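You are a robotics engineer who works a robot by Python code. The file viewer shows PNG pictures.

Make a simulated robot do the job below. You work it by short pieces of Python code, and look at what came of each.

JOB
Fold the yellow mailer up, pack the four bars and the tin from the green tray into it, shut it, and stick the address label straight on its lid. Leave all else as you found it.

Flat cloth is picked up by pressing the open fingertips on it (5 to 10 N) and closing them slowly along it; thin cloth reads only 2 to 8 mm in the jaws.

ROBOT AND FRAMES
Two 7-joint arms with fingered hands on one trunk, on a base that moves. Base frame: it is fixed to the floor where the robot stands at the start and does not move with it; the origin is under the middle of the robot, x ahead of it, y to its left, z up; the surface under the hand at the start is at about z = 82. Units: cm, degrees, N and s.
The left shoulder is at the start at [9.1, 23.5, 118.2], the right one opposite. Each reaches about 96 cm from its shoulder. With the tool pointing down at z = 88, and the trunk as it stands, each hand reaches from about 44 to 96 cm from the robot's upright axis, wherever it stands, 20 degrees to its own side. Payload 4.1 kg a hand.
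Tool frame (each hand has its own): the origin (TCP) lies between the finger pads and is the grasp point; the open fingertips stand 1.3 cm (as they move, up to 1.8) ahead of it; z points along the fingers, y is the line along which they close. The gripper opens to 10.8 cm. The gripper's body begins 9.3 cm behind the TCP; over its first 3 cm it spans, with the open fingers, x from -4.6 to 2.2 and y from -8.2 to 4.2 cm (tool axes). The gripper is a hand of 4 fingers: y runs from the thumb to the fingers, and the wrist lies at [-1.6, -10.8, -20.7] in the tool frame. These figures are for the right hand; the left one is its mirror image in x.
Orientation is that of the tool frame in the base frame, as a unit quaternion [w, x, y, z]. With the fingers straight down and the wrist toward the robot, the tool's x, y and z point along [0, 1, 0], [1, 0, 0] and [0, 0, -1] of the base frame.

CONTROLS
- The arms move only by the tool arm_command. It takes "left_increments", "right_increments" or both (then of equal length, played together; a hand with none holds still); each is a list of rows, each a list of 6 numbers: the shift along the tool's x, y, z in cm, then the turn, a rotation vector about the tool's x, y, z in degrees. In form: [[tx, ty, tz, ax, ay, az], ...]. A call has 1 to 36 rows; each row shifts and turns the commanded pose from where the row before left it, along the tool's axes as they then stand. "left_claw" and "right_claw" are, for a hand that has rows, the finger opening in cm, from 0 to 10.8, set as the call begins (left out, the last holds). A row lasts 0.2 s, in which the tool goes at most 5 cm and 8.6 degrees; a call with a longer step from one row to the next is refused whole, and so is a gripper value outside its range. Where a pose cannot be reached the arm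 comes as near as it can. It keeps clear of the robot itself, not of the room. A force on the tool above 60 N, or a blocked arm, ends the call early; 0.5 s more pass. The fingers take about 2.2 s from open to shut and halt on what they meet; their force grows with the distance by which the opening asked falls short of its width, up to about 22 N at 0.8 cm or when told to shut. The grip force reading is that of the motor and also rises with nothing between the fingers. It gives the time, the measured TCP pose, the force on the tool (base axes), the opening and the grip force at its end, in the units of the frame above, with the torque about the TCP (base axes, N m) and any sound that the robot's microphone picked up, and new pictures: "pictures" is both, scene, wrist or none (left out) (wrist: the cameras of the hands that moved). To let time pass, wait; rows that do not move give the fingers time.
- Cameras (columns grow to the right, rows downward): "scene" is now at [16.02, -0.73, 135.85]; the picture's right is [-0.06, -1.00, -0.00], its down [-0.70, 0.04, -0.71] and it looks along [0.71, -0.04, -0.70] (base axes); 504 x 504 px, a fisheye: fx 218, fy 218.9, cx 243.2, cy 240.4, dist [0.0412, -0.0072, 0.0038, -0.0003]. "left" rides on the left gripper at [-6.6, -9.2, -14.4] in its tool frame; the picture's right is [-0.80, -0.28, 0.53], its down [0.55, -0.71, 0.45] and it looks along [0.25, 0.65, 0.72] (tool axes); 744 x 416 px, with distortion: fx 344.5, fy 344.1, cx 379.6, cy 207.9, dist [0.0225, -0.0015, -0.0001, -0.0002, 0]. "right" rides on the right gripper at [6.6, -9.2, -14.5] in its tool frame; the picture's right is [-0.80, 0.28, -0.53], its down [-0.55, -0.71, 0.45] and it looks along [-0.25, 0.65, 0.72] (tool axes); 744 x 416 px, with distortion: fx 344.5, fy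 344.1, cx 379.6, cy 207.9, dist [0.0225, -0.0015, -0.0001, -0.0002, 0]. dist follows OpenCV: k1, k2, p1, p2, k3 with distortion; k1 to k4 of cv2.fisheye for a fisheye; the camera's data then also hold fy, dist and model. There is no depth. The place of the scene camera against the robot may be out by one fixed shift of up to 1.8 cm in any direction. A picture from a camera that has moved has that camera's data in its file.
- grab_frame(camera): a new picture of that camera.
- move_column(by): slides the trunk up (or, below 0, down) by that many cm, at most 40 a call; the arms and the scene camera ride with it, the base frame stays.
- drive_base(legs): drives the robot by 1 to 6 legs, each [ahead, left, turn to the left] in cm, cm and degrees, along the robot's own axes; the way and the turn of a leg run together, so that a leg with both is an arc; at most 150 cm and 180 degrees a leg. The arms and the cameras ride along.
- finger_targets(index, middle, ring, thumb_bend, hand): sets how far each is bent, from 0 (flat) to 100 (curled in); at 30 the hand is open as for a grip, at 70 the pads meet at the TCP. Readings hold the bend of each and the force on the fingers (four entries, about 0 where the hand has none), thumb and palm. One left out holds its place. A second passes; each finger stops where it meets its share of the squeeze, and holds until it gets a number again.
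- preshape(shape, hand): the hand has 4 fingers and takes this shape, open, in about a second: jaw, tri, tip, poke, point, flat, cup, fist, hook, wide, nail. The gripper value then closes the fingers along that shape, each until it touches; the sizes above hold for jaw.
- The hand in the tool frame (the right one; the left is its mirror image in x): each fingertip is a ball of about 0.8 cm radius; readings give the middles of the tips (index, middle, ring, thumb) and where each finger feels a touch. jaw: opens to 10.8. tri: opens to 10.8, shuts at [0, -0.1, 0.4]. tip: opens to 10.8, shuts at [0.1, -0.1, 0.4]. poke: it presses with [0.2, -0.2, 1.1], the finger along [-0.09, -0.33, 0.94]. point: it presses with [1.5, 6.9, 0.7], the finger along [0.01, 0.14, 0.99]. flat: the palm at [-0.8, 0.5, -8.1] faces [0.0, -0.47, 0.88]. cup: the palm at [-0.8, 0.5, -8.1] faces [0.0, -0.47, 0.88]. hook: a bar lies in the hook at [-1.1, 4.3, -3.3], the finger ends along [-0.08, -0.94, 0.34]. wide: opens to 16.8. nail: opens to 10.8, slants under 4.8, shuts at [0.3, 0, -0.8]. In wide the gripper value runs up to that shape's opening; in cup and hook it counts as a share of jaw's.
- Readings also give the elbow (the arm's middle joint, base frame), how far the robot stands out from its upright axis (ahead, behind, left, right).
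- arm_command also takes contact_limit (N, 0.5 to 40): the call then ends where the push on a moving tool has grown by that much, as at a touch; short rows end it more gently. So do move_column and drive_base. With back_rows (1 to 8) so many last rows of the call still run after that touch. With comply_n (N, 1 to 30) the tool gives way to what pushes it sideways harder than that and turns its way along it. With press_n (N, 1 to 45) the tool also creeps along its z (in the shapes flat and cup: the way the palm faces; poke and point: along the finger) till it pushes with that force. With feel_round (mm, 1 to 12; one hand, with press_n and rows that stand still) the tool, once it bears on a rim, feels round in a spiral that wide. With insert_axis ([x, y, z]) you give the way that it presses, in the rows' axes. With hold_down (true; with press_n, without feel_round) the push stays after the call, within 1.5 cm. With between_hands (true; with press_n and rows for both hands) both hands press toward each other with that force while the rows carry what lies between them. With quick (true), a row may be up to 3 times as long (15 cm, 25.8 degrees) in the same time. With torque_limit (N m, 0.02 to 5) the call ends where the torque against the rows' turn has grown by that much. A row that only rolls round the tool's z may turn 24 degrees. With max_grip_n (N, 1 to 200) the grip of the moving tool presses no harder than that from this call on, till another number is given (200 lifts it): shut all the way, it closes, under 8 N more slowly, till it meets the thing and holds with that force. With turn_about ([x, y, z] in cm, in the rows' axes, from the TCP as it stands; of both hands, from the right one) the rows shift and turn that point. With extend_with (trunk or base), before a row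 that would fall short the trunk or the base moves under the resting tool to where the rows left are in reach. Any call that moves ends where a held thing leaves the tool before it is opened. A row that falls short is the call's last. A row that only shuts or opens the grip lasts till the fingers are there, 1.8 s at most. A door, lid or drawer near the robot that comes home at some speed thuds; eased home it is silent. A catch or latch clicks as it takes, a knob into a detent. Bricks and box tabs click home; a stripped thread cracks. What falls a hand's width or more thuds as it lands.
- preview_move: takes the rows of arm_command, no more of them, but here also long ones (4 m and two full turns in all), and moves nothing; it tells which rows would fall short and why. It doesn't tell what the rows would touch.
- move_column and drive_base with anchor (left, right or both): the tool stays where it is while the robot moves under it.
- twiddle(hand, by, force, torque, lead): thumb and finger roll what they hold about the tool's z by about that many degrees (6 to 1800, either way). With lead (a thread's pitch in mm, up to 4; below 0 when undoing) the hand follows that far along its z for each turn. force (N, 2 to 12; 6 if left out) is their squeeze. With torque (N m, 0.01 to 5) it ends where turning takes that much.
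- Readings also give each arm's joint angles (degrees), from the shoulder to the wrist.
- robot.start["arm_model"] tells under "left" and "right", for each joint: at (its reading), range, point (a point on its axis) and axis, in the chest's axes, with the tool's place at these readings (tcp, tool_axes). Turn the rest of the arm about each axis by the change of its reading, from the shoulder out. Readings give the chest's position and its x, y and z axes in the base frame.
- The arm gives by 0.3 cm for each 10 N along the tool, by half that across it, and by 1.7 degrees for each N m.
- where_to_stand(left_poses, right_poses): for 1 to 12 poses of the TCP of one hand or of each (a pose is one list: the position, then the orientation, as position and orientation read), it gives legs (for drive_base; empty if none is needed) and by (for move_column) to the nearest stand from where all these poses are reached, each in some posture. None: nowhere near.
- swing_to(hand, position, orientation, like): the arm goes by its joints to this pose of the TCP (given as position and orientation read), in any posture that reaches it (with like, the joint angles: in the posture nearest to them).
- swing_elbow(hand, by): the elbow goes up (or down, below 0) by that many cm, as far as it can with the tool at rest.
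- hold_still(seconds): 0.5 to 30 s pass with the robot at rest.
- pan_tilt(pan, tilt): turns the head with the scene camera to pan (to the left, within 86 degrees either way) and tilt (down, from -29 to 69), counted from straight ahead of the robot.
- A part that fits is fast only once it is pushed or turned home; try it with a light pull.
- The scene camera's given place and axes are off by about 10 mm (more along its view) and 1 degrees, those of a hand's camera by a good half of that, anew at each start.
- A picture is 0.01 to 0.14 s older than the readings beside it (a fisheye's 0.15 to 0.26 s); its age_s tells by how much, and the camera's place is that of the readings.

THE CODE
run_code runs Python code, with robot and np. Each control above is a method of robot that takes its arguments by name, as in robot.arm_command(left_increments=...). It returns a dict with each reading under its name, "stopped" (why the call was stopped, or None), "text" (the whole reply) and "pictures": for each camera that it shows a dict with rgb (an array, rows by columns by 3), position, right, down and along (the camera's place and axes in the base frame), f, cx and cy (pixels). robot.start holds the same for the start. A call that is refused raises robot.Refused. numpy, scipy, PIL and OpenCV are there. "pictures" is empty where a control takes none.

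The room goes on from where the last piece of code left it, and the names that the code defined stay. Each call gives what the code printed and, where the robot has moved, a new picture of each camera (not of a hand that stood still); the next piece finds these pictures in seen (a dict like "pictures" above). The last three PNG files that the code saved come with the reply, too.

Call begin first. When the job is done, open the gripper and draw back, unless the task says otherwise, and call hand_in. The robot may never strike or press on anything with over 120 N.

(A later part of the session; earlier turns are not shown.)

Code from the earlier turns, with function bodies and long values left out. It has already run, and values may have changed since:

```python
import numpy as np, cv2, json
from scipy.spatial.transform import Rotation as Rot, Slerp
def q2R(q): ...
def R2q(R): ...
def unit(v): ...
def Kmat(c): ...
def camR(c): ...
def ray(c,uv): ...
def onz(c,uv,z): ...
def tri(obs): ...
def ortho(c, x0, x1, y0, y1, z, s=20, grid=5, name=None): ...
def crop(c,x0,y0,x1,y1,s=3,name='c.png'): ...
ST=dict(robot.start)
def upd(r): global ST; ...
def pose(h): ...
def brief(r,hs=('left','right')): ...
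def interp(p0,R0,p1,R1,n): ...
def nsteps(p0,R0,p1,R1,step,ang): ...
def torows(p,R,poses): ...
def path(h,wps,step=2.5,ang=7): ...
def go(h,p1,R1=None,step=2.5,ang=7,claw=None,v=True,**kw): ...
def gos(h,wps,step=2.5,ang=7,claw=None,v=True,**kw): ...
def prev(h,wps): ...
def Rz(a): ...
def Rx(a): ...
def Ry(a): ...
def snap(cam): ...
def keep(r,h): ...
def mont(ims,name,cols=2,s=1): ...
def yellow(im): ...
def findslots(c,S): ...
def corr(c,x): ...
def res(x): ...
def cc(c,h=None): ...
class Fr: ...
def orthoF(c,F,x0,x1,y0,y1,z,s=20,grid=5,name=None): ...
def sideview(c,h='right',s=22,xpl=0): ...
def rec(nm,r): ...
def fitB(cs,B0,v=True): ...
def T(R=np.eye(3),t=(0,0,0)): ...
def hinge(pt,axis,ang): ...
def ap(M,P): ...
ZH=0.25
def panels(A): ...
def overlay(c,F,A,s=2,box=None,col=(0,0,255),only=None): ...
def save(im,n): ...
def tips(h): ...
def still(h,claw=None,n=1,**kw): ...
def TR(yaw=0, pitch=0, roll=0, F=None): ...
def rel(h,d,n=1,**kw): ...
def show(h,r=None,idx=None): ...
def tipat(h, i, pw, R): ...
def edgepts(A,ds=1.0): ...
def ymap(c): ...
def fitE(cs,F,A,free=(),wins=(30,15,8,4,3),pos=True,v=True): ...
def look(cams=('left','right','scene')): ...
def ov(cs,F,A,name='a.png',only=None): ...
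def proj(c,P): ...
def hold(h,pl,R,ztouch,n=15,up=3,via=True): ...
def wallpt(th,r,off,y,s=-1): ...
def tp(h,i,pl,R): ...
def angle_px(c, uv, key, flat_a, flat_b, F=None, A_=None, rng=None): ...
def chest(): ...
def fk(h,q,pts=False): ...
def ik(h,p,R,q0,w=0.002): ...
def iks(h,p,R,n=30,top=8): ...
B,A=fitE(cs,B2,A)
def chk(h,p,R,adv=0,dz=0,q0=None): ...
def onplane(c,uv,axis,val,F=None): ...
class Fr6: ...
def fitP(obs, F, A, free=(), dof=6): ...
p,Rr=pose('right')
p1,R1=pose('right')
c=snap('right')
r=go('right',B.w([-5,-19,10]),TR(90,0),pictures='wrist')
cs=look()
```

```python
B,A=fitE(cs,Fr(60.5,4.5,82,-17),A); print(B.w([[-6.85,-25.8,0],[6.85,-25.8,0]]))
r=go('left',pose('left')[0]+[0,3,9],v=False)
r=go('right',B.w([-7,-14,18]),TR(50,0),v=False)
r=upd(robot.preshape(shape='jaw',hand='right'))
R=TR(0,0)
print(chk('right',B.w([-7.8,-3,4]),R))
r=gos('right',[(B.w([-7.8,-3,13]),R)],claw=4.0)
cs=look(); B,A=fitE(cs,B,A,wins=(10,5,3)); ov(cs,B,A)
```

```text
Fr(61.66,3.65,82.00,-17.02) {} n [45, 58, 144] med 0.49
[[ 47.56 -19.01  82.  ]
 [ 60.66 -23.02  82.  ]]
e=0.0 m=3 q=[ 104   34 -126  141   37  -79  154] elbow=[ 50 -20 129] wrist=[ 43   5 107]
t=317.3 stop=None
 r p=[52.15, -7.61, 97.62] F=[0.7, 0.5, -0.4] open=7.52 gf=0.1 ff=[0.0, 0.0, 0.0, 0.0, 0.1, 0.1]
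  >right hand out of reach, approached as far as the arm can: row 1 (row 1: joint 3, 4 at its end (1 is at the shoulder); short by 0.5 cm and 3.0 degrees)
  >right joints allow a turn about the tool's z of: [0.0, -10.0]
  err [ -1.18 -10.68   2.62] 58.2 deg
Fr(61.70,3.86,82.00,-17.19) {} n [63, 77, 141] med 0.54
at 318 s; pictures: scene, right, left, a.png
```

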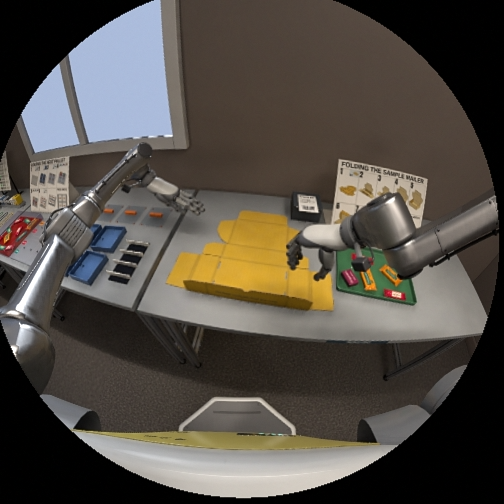

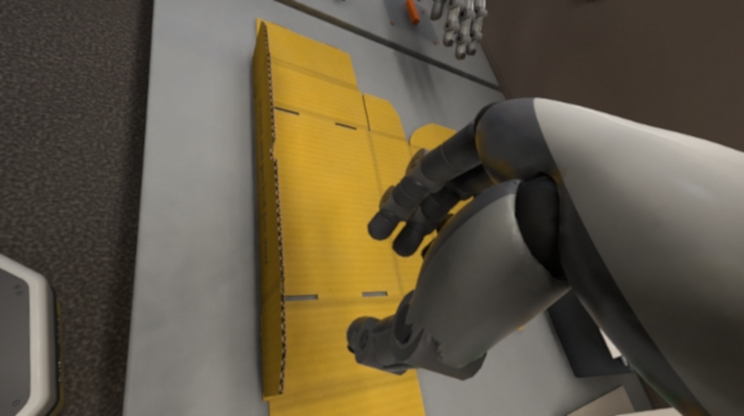

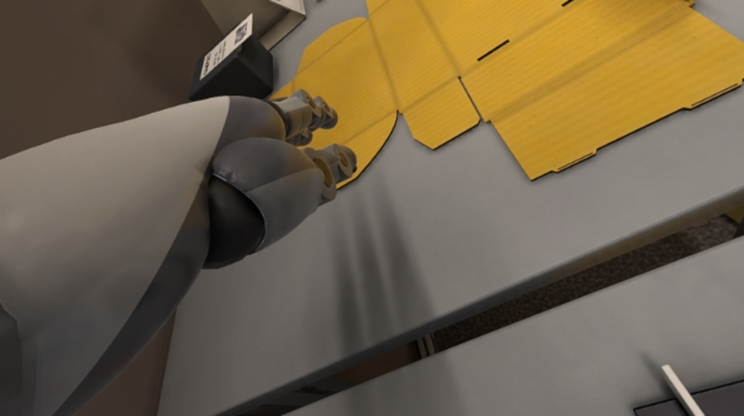

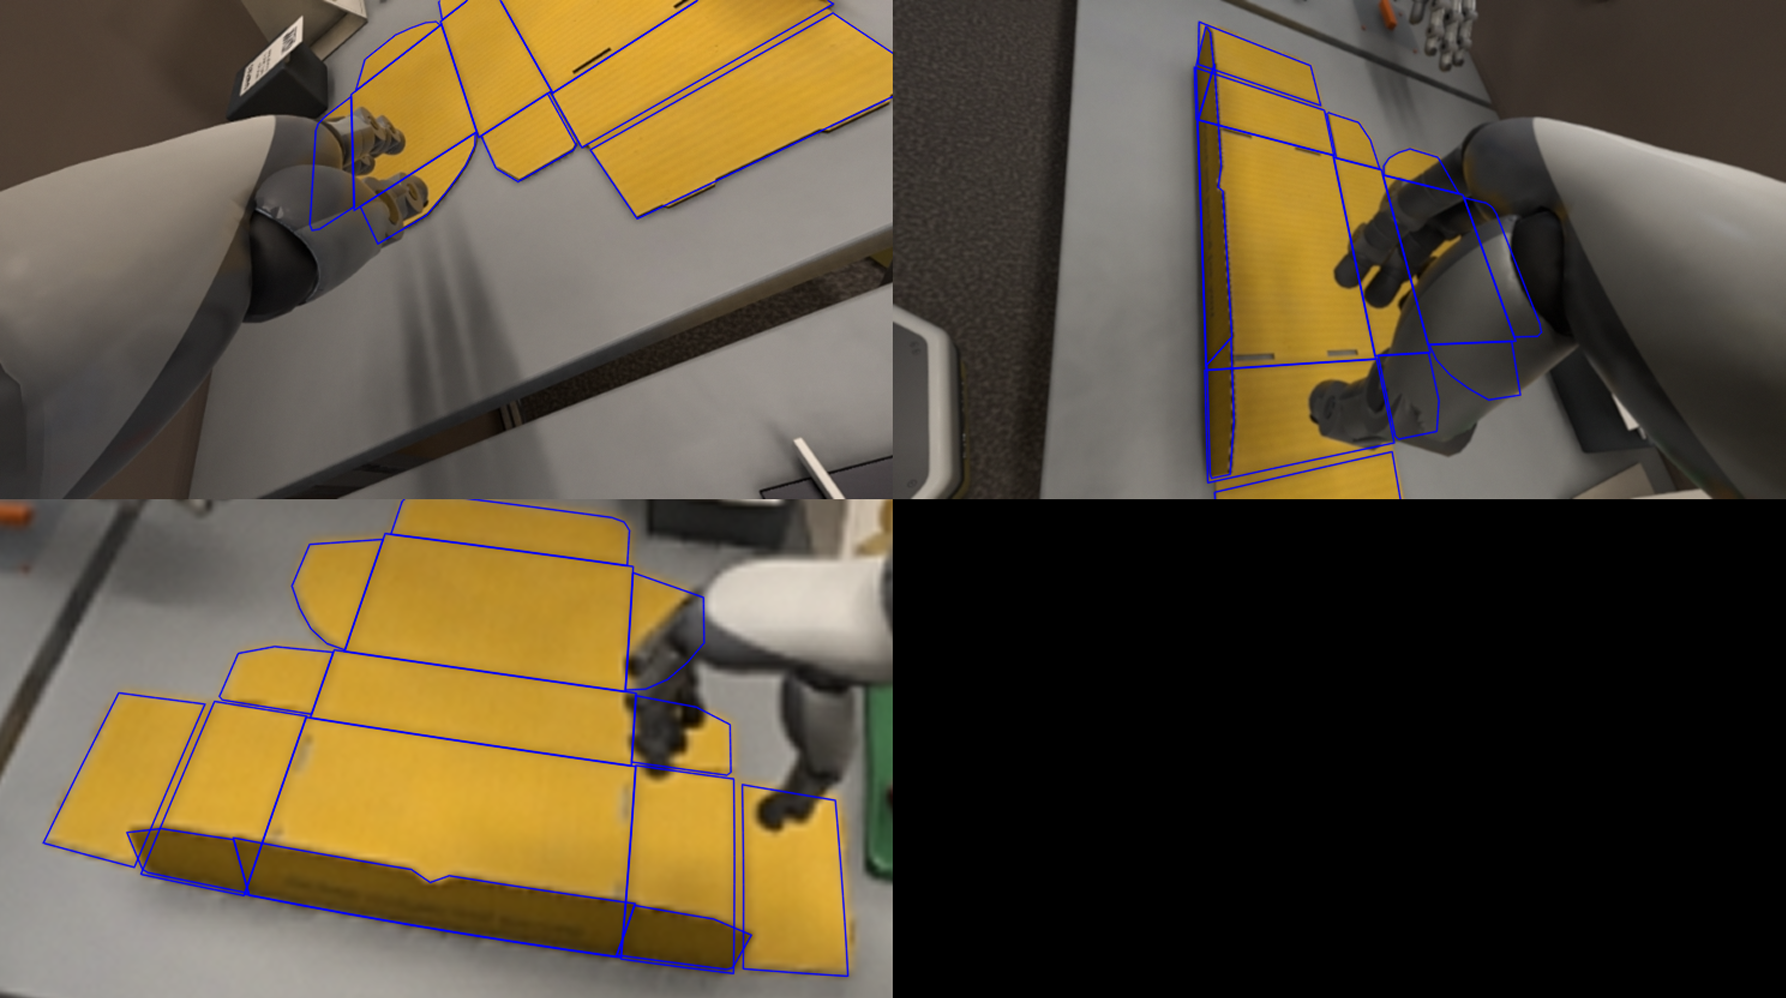

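```python
class Short(Exception): pass
def gos(h,wps,step=2.5,ang=7,claw=None,v=False,strict=True,**kw):
    ps=path(h,wps,step,ang); rows=torows(*pose(h),ps)
    for i in range(0,len(rows),36):
        a={h+'_increments':rows[i:i+36]}
        if claw is not None: a[h+'_claw']=claw
        r=upd(robot.arm_command(**a,**kw))
        if r['stopped'] or 'out of reach' in r['text']: break
    p,R=pose(h); e=p-ps[-1][0]; ea=np.degrees(Rot.from_matrix(R.T@ps[-1][1]).magnitude())
    bad='out of reach' in r['text'] and (np.linalg.norm(e)>0.7 or ea>3)
    if v or bad or (r['stopped'] and 'contact_limit' not in kw): brief(r,(h,)); print('  err',e,'%.1f deg'%ea,ST[h+'_joint angles'])
    else:
        for line in r['text'].split('\n'):
            if any(w in line for w in('sound','heard','click','thud','out of reach')): print('   >>',line[:200])
    if bad and strict: raise Short()
    return r
def go(h,p1,R1=None,step=2.5,ang=7,claw=None,v=False,**kw): return gos(h,[(p1,R1)],step,ang,claw,v,**kw)
QN={'left':[60,55,-45,115,75,-85,50],'right':[60,55,-45,115,75,-85,50]}
def swing(h,p,R,q0=None):
    q,e,m=ik(h,p,R,q0 if q0 is not None else QN[h]); 
    r=upd(robot.swing_to(hand=h,position=list(map(float,p)),orientation=R2q(R),like=q.tolist())); print('swing',h,np.round(q),'m=%.0f'%m,'->',r[h+'_joint angles'],r['stopped']); return r
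print(ST['right_joint angles'])
r=upd(robot.drive_base(legs=[[-4,0,0]]))
swing('right',B.w([-6,-3,16]),TR(5,0))
R=TR(0,0)
print(chk('right',B.w([-7.8,-3,4]),R))
B2=Fr(63,8.5,82,-6)
for th,pit in[(0,5),(30,-10),(55,-25),(60,-35)]:
    t=np.radians(th); pl=[7.45-15.1*np.cos(t)+4.2*np.sin(t),-3,15.1*np.sin(t)+4.2*np.cos(t)]
    print(th,np.round(pl,1),chk('right',B2.w(pl),TR(0,pit,0,B2)))
print(chk('left',B2.w([13,17.5,-1]),TR(-105,0,0,B2)))
```

```text
[123.6, 76.4, -146.1, 144.8, 24.3, -21.2, 81.1]
swing right [  64.   39.  -61.  138.   44. -115.  100.] m=0 -> [69.5, 42.4, -66.3, 139.6, 46.9, -110.5, 105.8] None
e=0.0 m=8 q=[  60   38  -80  135   29 -107  112] elbow=[ 40 -29 104] wrist=[ 43   5 107]
0 [-7.6 -3.   4.2] e=0.0 m=12 q=[  62   37  -84  132   21 -100  104] elbow=[ 41 -28 104] wrist=[ 42   6 106]
30 [-3.5 -3.  11.2] e=0.0 m=16 q=[ 68  38 -67 124  51 -99  93] elbow=[ 43 -28 109] wrist=[ 52   5 115]
55 [ 2.2 -3.  14.8] e=0.0 m=14 q=[  73   33  -57  103   70 -101   77] elbow=[ 45 -24 112] wrist=[ 64   4 120]
60 [ 3.5 -3.  15.2] e=0.0 m=10 q=[  74   29  -53   90   76 -105   70] elbow=[ 47 -21 112] wrist=[ 69   3 120]
e=0.0 m=29 q=[ 62  32 -45  54  98 -86 -79] elbow=[ 51  45 105] wrist=[ 83  34 102]
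at 322 s; pictures: scene, right, left
```

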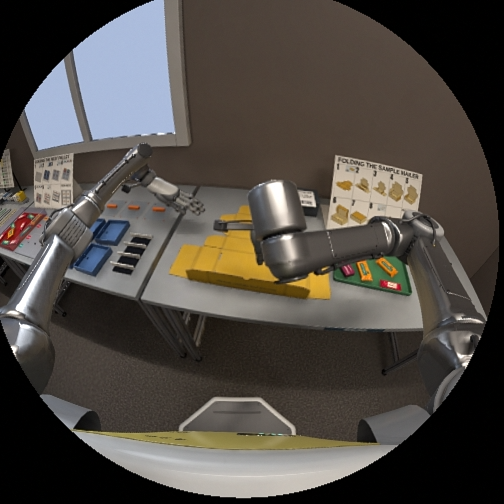

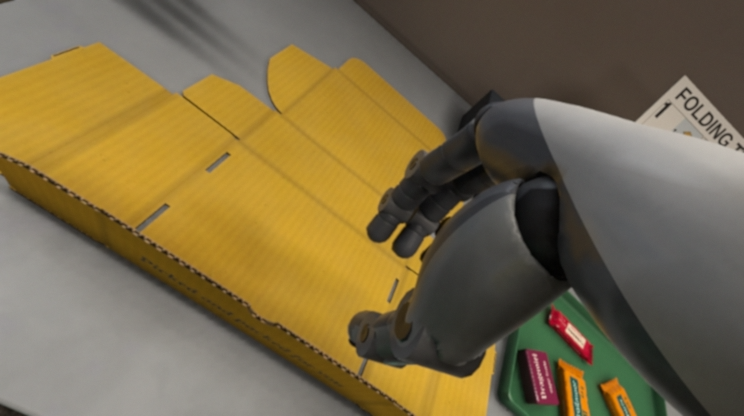

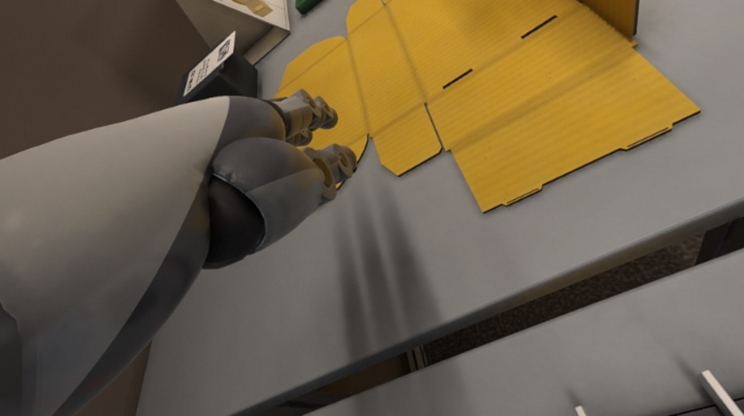

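```python
cs=look(); B,A=fitE(cs,B,A,wins=(10,5,3))
R=TR(0,3)
r=go('right',B.w([-7.8,-3,11]),R,claw=4.0)
r=go('right',B.w([-7.8,-3,4.2]),R,step=1,contact_limit=5)
r=still('right',0,n=3,max_grip_n=20); show('right',r)
p,R=pose('right')
r=go('right',B2.w(B.l(p))+[0,0,0.2],Rz(3)@B2.R@B.R.T@R,step=0.7,ang=1.2); 
cs=look(); B,A=fitE(cs,B2,A); show('right',r); print(ST['right_joint angles'])
```

```text
Fr(61.65,3.71,82.00,-17.12) {} n [64, 91, 97] med 0.53
r tcp [-7.78 -2.92  4.23] F [-0.04  0.82  0.8 ] ff [10.8, 3.1, 3.7, 0.0, 17.3, 0.1] tip  touch [[-7.93, -1.87, 3.79], [-7.93, -3.95, 3.89], [-8.05, -5.75, 4.19], [-8.25, -2.82, 3.95]] 
Fr(62.74,7.96,82.00,-9.32) {} n [74, 57, 78] med 0.77
r tcp [-7.36 -3.1   4.47] F [-0.15 -0.33 -0.4 ] ff [14.1, 2.1, 2.7, 0.0, 19.1, 0.1] tip  touch [[-7.51, -2.25, 4.07], [-7.54, -4.15, 4.2], [-7.54, -5.84, 4.47], [-7.81, -3.17, 4.2]] 
[74.2, 40.9, -94.9, 134.2, 27.8, -90.9, 112.9]
at 333 s; pictures: scene, right
```

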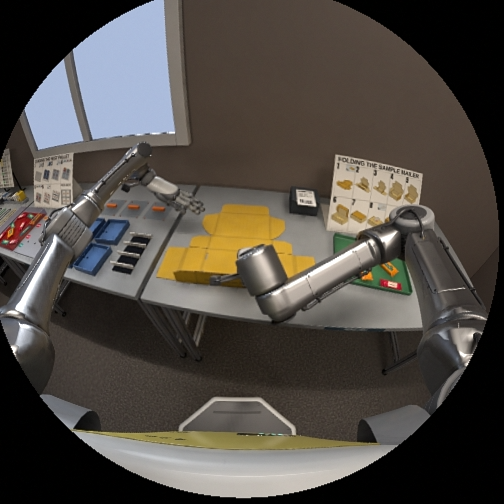

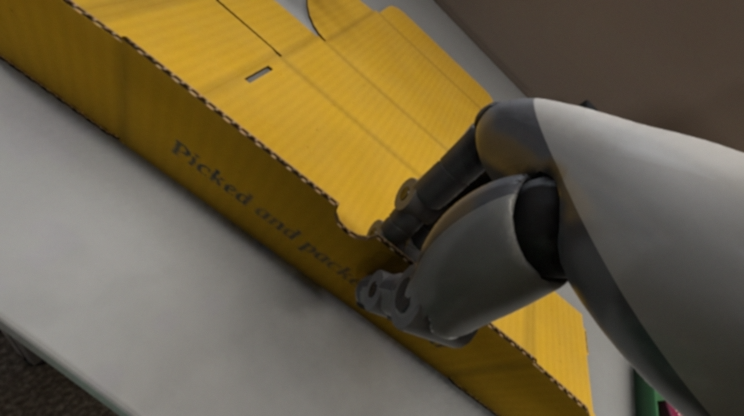

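```python
def holdtip(h,i,pl,R,n=18,up=4,zs=0.25):
    gos(h,[tp(h,i,[pl[0],pl[1],zs+0.8+up],R),tp(h,i,[pl[0],pl[1],zs+0.8+0.8],R)])
    go(h,tp(h,i,[pl[0],pl[1],zs+0.8-1.0],R)[0],R,step=0.2,contact_limit=3)
    r=still(h,n=5,press_n=n,hold_down=True); show(h,r); return r
holdtip('left',1,(11.6,5),TR(-100,-2),16)
p0,R0=pose('right'); l0=B.l(p0); print(l0)
def arcK(th,pit): 
    return (B.w(ap(hinge((7.45,0,ZH),(0,1,0),th),l0)),B.R@Ry(pit)@B.R.T@R0)
for a in ([(6,1),(12,2),(18,4)],[(24,7),(30,10),(36,14)],[(42,19),(48,24),(54,30)]):
    r=gos('right',[arcK(*x) for x in a],step=0.8,ang=2.5); show('right',r); show('left',r)
cs=look()
```

```text
l tcp [12.68 17.09 -1.73] F [-0.88 -2.07 10.3 ] ff [1.1, 6.9, 1.4, 0.0, 1.0, 0.1] tip  touch [[9.51, 6.96, 0.39], [11.6, 5.31, 0.39], [14.19, 5.93, 0.23], [9.74, 11.99, 0.2]] 
[-7.38 -3.08  4.5 ]
r tcp [-5.23 -3.28  8.88] F [-1.54  1.98 -2.2 ] ff [12.5, 1.0, 3.9, 0.0, 18.2, 0.0] tip  touch [[-5.43, -2.35, 8.63], [-5.28, -4.2, 8.66], [-5.31, -5.98, 9.03], [-5.71, -3.43, 8.57]] 
l tcp [12.63 16.93 -1.72] F [-0.1  -6.81 17.  ] ff [0.1, 14.1, 0.1, 0.0, 2.3, 0.0] tip  touch [None, [11.69, 5.32, 0.3], None, [9.74, 11.99, 0.43]] 
r tcp [-2.21 -2.87 12.48] F [-2.1   1.07 -0.9 ] ff [12.2, 0.5, 4.1, 0.0, 18.8, 0.1] tip  touch [[-2.46, -1.99, 12.21], [-2.45, -3.86, 12.35], [-2.16, -5.58, 12.51], [-2.81, -2.92, 12.21]] 
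l tcp [12.73 16.92 -1.62] F [ 0.17 -4.74 15.2 ] ff [0.0, 16.1, 0.0, 0.0, 0.1, 0.1] tip  touch [None, [11.74, 5.51, 0.23], None, None] 
r tcp [ 2.29 -2.97 14.69] F [-2.86 -0.47 -1.3 ] ff [11.8, 0.5, 4.4, 0.0, 18.7, 0.0] tip  touch [[1.91, -2.01, 14.6], [2.06, -3.91, 14.61], [2.32, -5.7, 14.79], [1.61, -3.0, 14.61]] 
l tcp [12.82 16.95 -1.67] F [ 2.69 -2.19 16.5 ] ff [0.0, 16.6, 0.1, 0.0, 0.0, 0.1] tip  touch [None, [12.06, 5.59, 0.22], None, None]
at 345 s; pictures: scene, right, left
```

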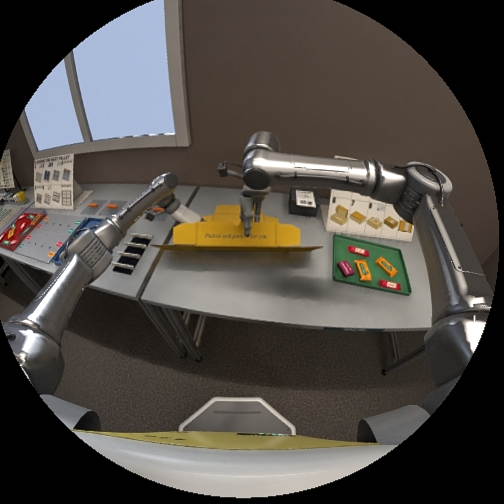

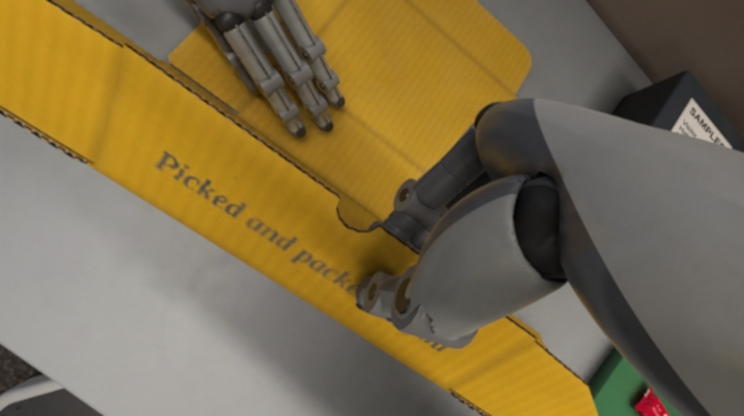

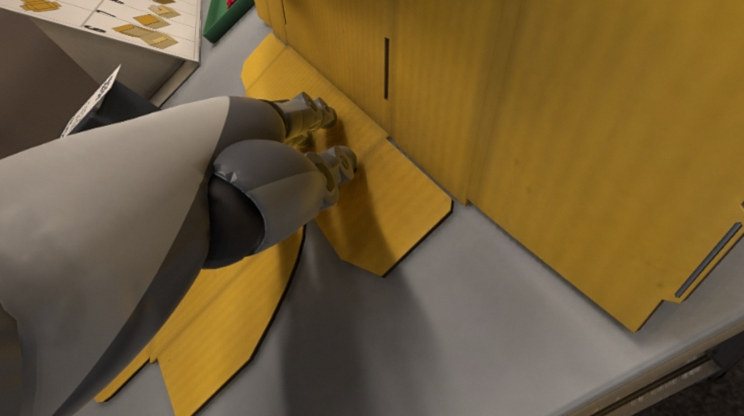

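```python
r=gos('right',[arcK(*x) for x in [(60,36),(64,39),(68,42)]],step=0.8,ang=2.5); show('right',r); show('left',r)
c=snap('left')
r=gos('right',[arcK(*x) for x in [(60,35),(50,25),(40,17)]],step=1,ang=3); show('right',r); show('left',r)
r=go('left',pose('left')[0]+[0,0,1.5],step=0.5)
r=go('left',B.w([14,34,3]),TR(-95,0),step=1.5)
r=gos('right',[arcK(*x) for x in [(30,10),(20,5),(10,2),(0,0)]],step=1,ang=3,contact_limit=8); show('right',r)
cs=look(); mont([c,cs[0]],'a.png')
```

```text
r tcp [ 5.64 -2.77 15.73] F [-2.71  6.65  2.2 ] ff [12.3, 0.8, 4.2, 0.0, 20.4, 0.0] tip  touch [[5.31, -1.92, 15.61], [5.43, -3.72, 15.64], [5.78, -5.53, 15.83], [4.85, -2.85, 15.8]] 
l tcp [12.81 17.   -1.7 ] F [ 1.96 -5.15 15.6 ] ff [0.0, 15.7, 0.0, 0.0, 0.0, 0.0] tip  touch [None, [12.08, 5.59, 0.14], None, None] 
r tcp [-1.03 -3.39 12.94] F [-2.38  0.93  0.5 ] ff [13.4, 0.6, 5.0, 0.0, 20.4, 0.0] tip  touch [[-1.36, -2.43, 12.77], [-1.13, -4.4, 12.78], [-0.88, -5.98, 12.97], [-1.77, -3.44, 12.66]] 
l tcp [12.82 16.94 -1.69] F [ 1.78 -4.07 16.  ] ff [0.0, 16.4, 0.1, 0.0, 0.1, 0.0] tip  touch [None, [11.96, 5.5, 0.16], None, None] 
r tcp [-7.4  -3.18  4.56] F [-0.06  0.39 -0.5 ] ff [12.0, 1.9, 2.1, 0.0, 15.8, 0.0] tip  touch [[-7.77, -2.37, 4.12], [-7.7, -4.04, 4.35], [-7.59, -5.97, 4.48], [-8.07, -3.24, 4.19]]
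at 360 s; pictures: scene, right, left, a.png
```

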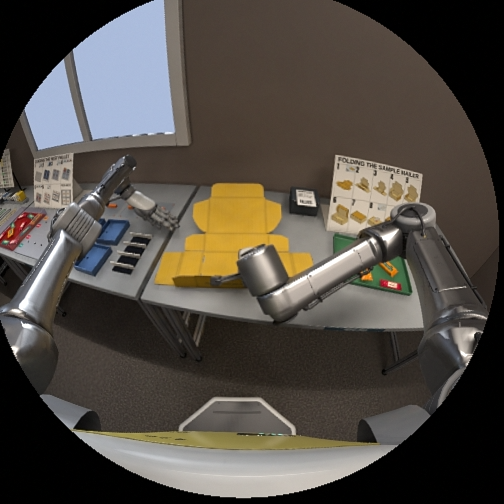

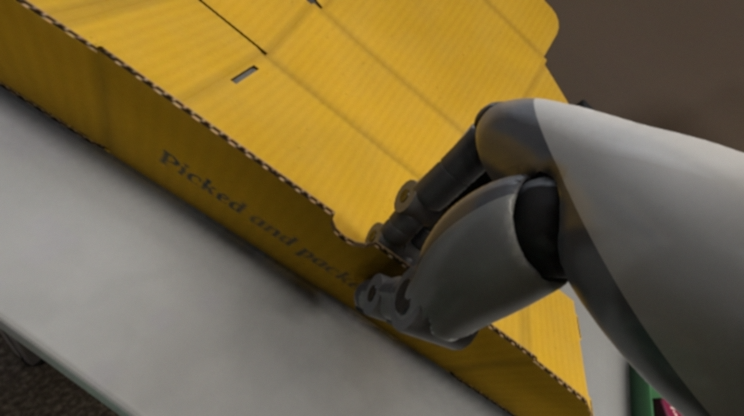

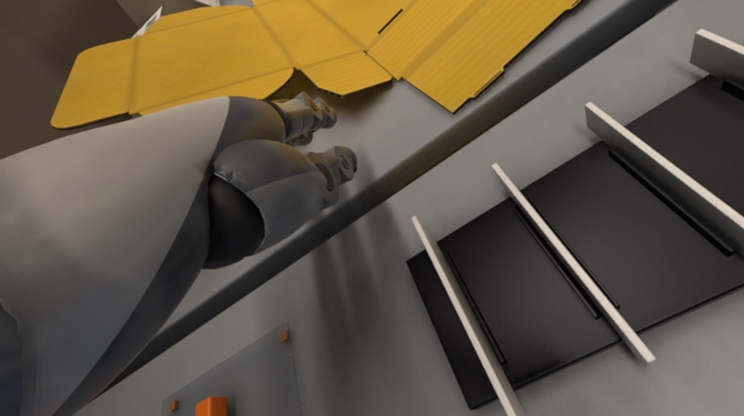

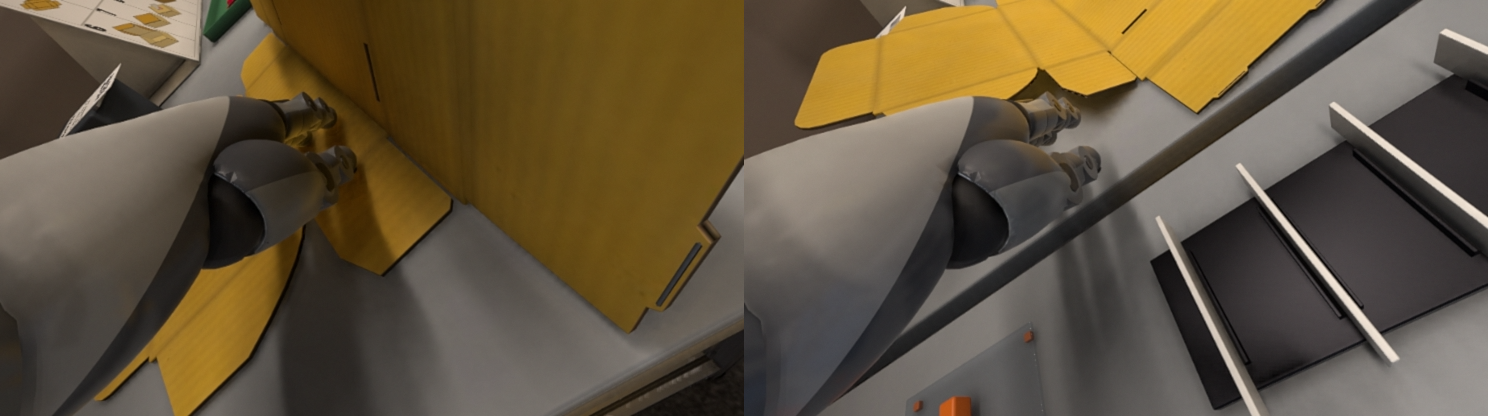

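```python
r=still('right',3.5,n=2,max_grip_n=200)
r=go('right',pose('right')[0]+[0,0,8])
r=go('right',B.w([-3,-12,14]),TR(50,0),step=3)
r=upd(robot.preshape(shape='flat',hand='right'))
r=go('right',B.w([-3,-18,8]),TR(90,-2)); print(ST['right_joint angles'])
cs=look(); B,A=fitE(cs,B,{**A,'K':28},['K','D']); ov(cs,B,A)
```

```text
[85.1, 70.4, -93.0, 118.7, 112.6, -38.8, -36.0]
Fr(62.62,8.23,82.00,-6.30) {'K': np.float64(32.5), 'D': np.float64(-3.8)} n [61, 64, 147] med 0.44
at 367 s; pictures: scene, right, a.png
```

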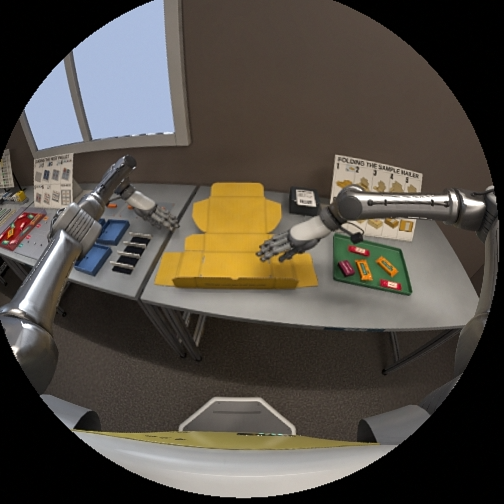

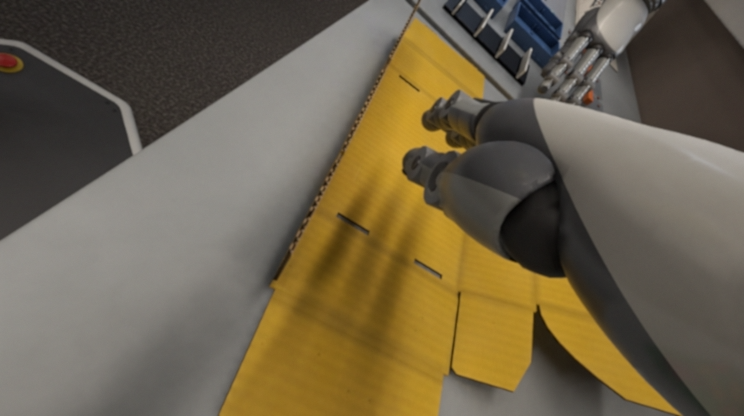

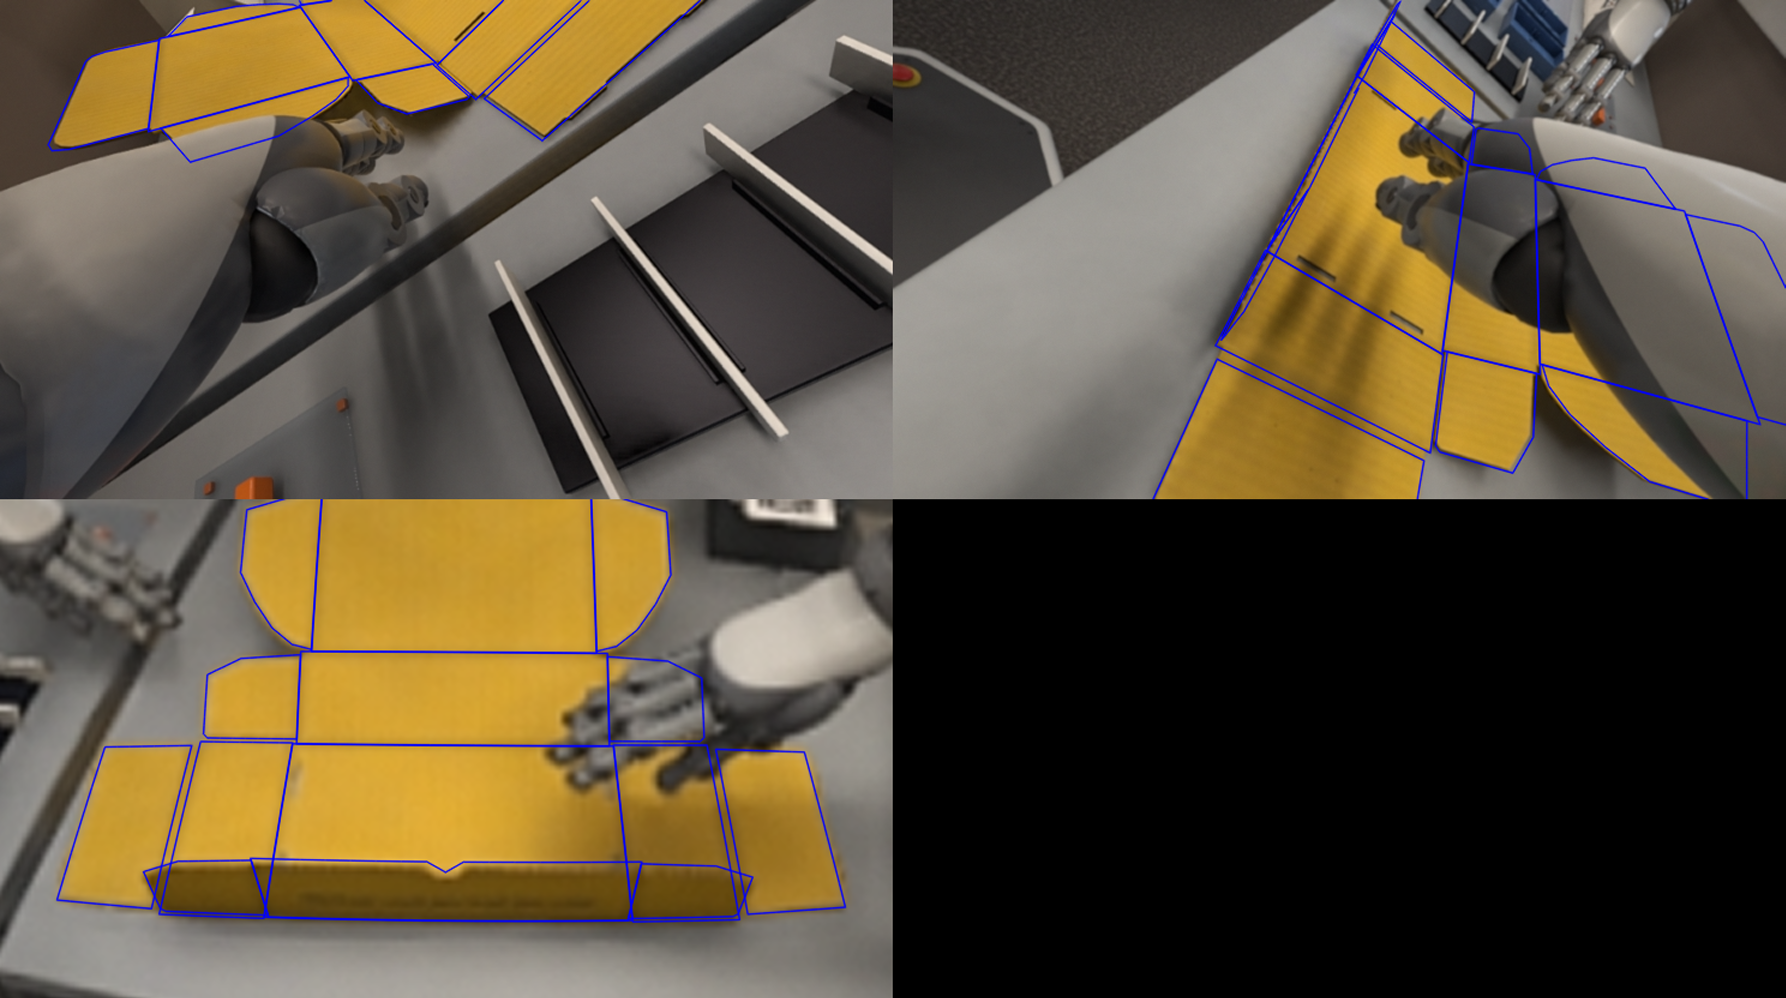

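```python
r=upd(robot.drive_base(legs=[[3,0,0]]))
cs=look(); B,A=fitE(cs,B,A,['K','D'],wins=(8,4,3))
holdtip('right',1,(-2.3,-6),TR(90,-3),20)
r=gos('left',[tp('left',0,[21.5,21,2.0],TR(-92,0))],step=1.5)
r=gos('left',[tp('left',0,[21.5,10.5,2.0],TR(-92,0))],step=1,contact_limit=4); show('left',r,0)
for pl,yw in [([19.5,10,5],-95),([16.5,9.5,7.5],-100),([13,9,9.5],-105),([9.5,9,10],-108)]:
    r=gos('left',[tp('left',0,pl,TR(yw,0))],step=0.8); show('left',r,0)
show('right',r)
```

```text
Fr(62.52,8.23,82.00,-6.27) {'K': np.float64(31.1), 'D': np.float64(-1.7)} n [54, 54, 150] med 0.47
r tcp [ -3.29 -18.11  -1.74] F [ 0.9   2.81 11.7 ] ff [1.3, 7.4, 1.8, 0.1, 1.5, 0.0] tip  touch [[-4.63, -7.54, 0.2], [-2.21, -6.2, 0.23], [0.22, -7.34, 0.36], [-5.34, -12.5, 0.28]] 
t=375.0 stop=None
 l p=[85.32, 39.19, 84.89] F=[-0.2, 0.5, 0.5] open=0.0 gf=0.0 ff=[0.0, 0.1, 0.1, 0.0, 0.0, 0.0]
  >left hand out of reach, approached as far as the arm can: row 1 (row 1: the arm is stretched; short by 1.2 cm and 1.0 degrees)
  >left joints allow a turn about the tool's z of: [0.0, 0.0]
  err [-3.7   2.34  3.57] 6.3 deg [71.9, 31.9, -35.8, 21.4, 90.1, -95.6, -98.4]
Traceback (most recent call last):
  File "code55", line 5, in <module>
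    r=gos('left',[tp('left',0,[21.5,21,2.0],TR(-92,0))],step=1.5)
  File "code50", line 16, in gos
    if bad and strict: raise Short()
                       ^^^^^^^^^^^^^
Short
at 375 s; pictures: scene, right, left
```

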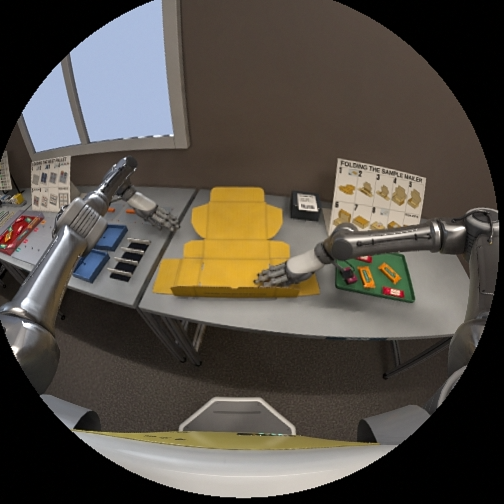

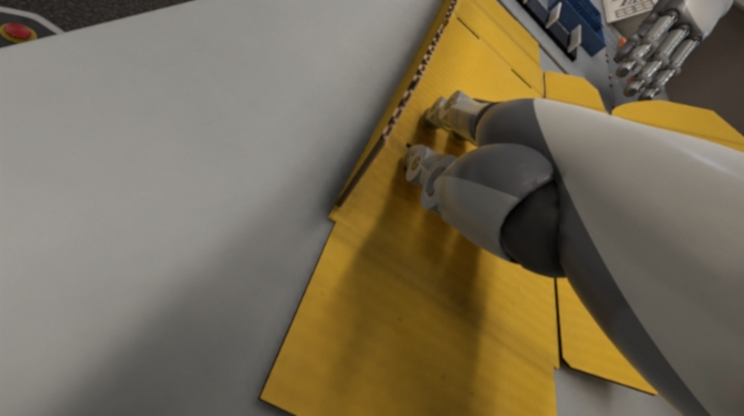

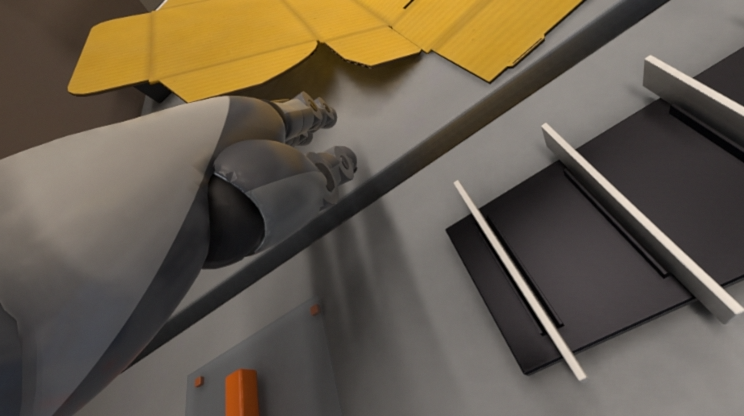

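```python
plan=[([20.5,21,1.8],-75),([20.5,11.5,1.8],-78),([19,10.5,5],-82),([16.3,9.5,7.5],-90),([13,9,9.5],-100),([9.5,9,10],-106)]
for pl,yw in plan: print(chk('left',*tp('left',0,pl,TR(yw,0))))
for i,(pl,yw) in enumerate(plan):
    r=gos('left',[tp('left',0,pl,TR(yw,0))],step=0.9,ang=3); show('left',r,0)
show('right',r)
```

```text
e=0.0 m=13 q=[  64   10   49   41    8 -102  -91] elbow=[ 54  35 103] wrist=[ 85  48 102]
e=0.0 m=36 q=[ 55  32 -31  59  82 -79 -58] elbow=[ 52  47 102] wrist=[ 85  39 102]
e=0.0 m=33 q=[ 57  34 -31  63  85 -82 -57] elbow=[ 52  48 103] wrist=[ 85  38 105]
e=0.0 m=28 q=[ 59  35 -33  64  89 -87 -61] elbow=[ 53  48 104] wrist=[ 85  37 108]
e=0.0 m=23 q=[ 61  35 -34  65  93 -92 -67] elbow=[ 53  47 106] wrist=[ 85  35 110]
e=0.0 m=21 q=[ 60  37 -35  71  96 -94 -68] elbow=[ 53  49 106] wrist=[ 84  35 110]
l tcp [18.86 31.46 -0.82] F [0.64 0.57 0.1 ] ff [0.0, 0.0, 0.0, 0.0, 0.0, 0.0] tip [20.13 21.06  1.84] touch None 
l tcp [20.08 21.81 -1.06] F [ 0.56  0.36 -0.1 ] ff [0.0, 0.1, 0.0, 0.0, 0.1, 0.1] tip [20.99 11.38  1.64] touch None 
l tcp [18.94 21.04  2.26] F [ 0.46  0.35 -0.3 ] ff [0.6, 0.0, 0.0, 0.1, 0.0, 0.1] tip [19.   10.66  4.79] touch [[17.93, 16.02, 10.28], None, None, None] 
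l tcp [17.75 19.6   5.14] F [-0.05  0.5  -0.9 ] ff [1.0, 0.0, 0.0, 0.1, 0.1, 0.1] tip [16.37  8.78  8.18] touch [[15.82, 15.95, 13.9], None, None, None] 
l tcp [16.08 19.66  6.52] F [ 1.24 -0.27 -0.4 ] ff [1.2, 0.0, 0.0, 0.1, 0.0, 0.1] tip [13.1   9.41  9.56] touch [[12.82, 12.55, 13.04], None, None, None] 
l tcp [13.62 18.84  6.88] F [1.92 0.81 0.1 ] ff [2.6, 0.0, 0.0, 0.0, 0.0, 0.0] tip [9.74 9.37 9.27] touch [[9.06, 9.03, 9.37], None, None, None] 
r tcp [ -3.17 -18.17  -1.68] F [-1.26  4.19 20.3 ] ff [0.1, 20.3, 0.1, 0.0, 0.1, 0.1] tip  touch [None, [-2.14, -6.57, 0.43], None, None]
at 386 s; pictures: scene, left
```

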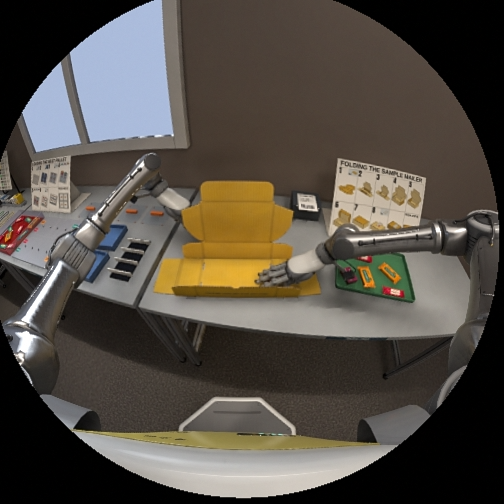

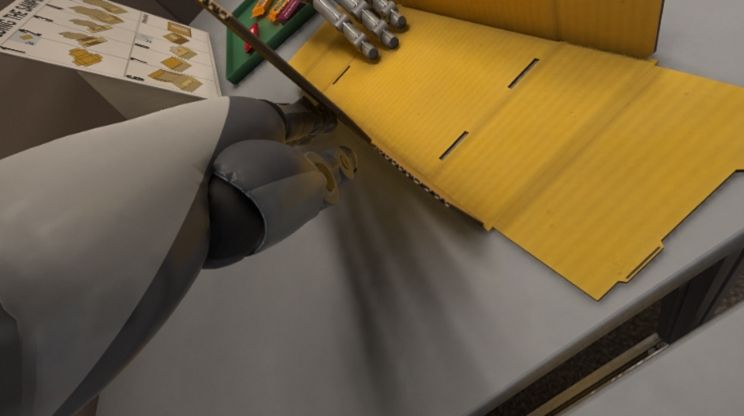

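```python
R=TR(-106,0)
for a in ([88,95],[102,109],[115,120],[125]):
    r=gos('left',[tp('left',0,wallpt(t,8.3,1.0,8,1),R) for t in a],step=0.6); show('left',r,0); show('right',r)
cs0=look()
r=gos('left',[tp('left',0,wallpt(t,8.3,1.0,8,1),R) for t in (112,100,88,76)],step=1)
r=gos('left',[tp('left',0,[12,16,10],TR(-95,0))],step=1.5)
cs=look(); B,A=fitE(cs,B,{**A,'K':84,'D':0},['K','D','WL','WR'],wins=(15,8,4,3))
mont([overlay(cs0[0],B,{**A,'K':123,'D':5},s=1),overlay(cs[0],B,A,s=1),overlay(cs0[2],B,{**A,'K':123,'D':5},s=4,box=(150,170,336,300))[:416],overlay(cs[2],B,A,s=4,box=(150,170,336,300))[:416]],'a.png',s=1.2)
```

```text
l tcp [11.67 17.52  6.19] F [ 2.45  1.48 -1.4 ] ff [2.3, 0.0, 0.0, 0.0, 0.0, 0.1] tip [7.48 7.74 9.31] touch [[6.84, 7.14, 9.04], None, None, None] 
r tcp [ -3.16 -18.18  -1.67] F [-0.59  4.46 20.2 ] ff [0.1, 20.5, 0.0, 0.0, 0.0, 0.1] tip  touch [None, [-2.19, -6.6, 0.45], None, None] 
l tcp [ 9.79 17.58  5.22] F [ 1.72 -1.02  1.8 ] ff [2.5, 0.0, 0.0, 0.0, 0.1, 0.1] tip [5.61 7.88 8.18] touch [[4.89, 7.3, 8.07], None, None, None] 
r tcp [ -3.16 -18.18  -1.67] F [-0.81  4.64 20.4 ] ff [0.1, 20.0, 0.1, 0.0, 0.0, 0.0] tip  touch [None, [-2.17, -6.69, 0.44], None, None] 
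l tcp [ 8.44 17.88  5.2 ] F [3.01 0.03 0.6 ] ff [2.5, 0.0, 0.1, 0.1, 0.0, 0.0] tip [4.36 8.35 7.81] touch [[3.82, 7.78, 7.47], None, None, None] 
r tcp [ -3.16 -18.18  -1.67] F [-0.08  4.42 20.9 ] ff [0.0, 20.5, 0.1, 0.1, 0.0, 0.0] tip  touch [None, [-2.16, -6.67, 0.38], None, None] 
l tcp [ 7.54 17.47  4.93] F [2.17 1.34 1.3 ] ff [2.0, 0.0, 0.0, 0.0, 0.0, 0.0] tip [3.49 7.87 7.5 ] touch [[2.93, 7.6, 7.27], None, None, None] 
r tcp [ -3.16 -18.17  -1.67] F [-0.39  4.48 20.  ] ff [0.0, 20.5, 0.1, 0.0, 0.0, 0.0] tip  touch [None, [-2.15, -6.68, 0.35], None, None] 
Fr(62.43,7.99,82.00,-6.27) {'K': np.float64(82.2), 'D': np.float64(-4.8), 'WL': np.float64(4.8), 'WR': np.float64(3.9)} n [40, 55, 146] med 0.4
at 395 s; pictures: scene, left, a.png
```

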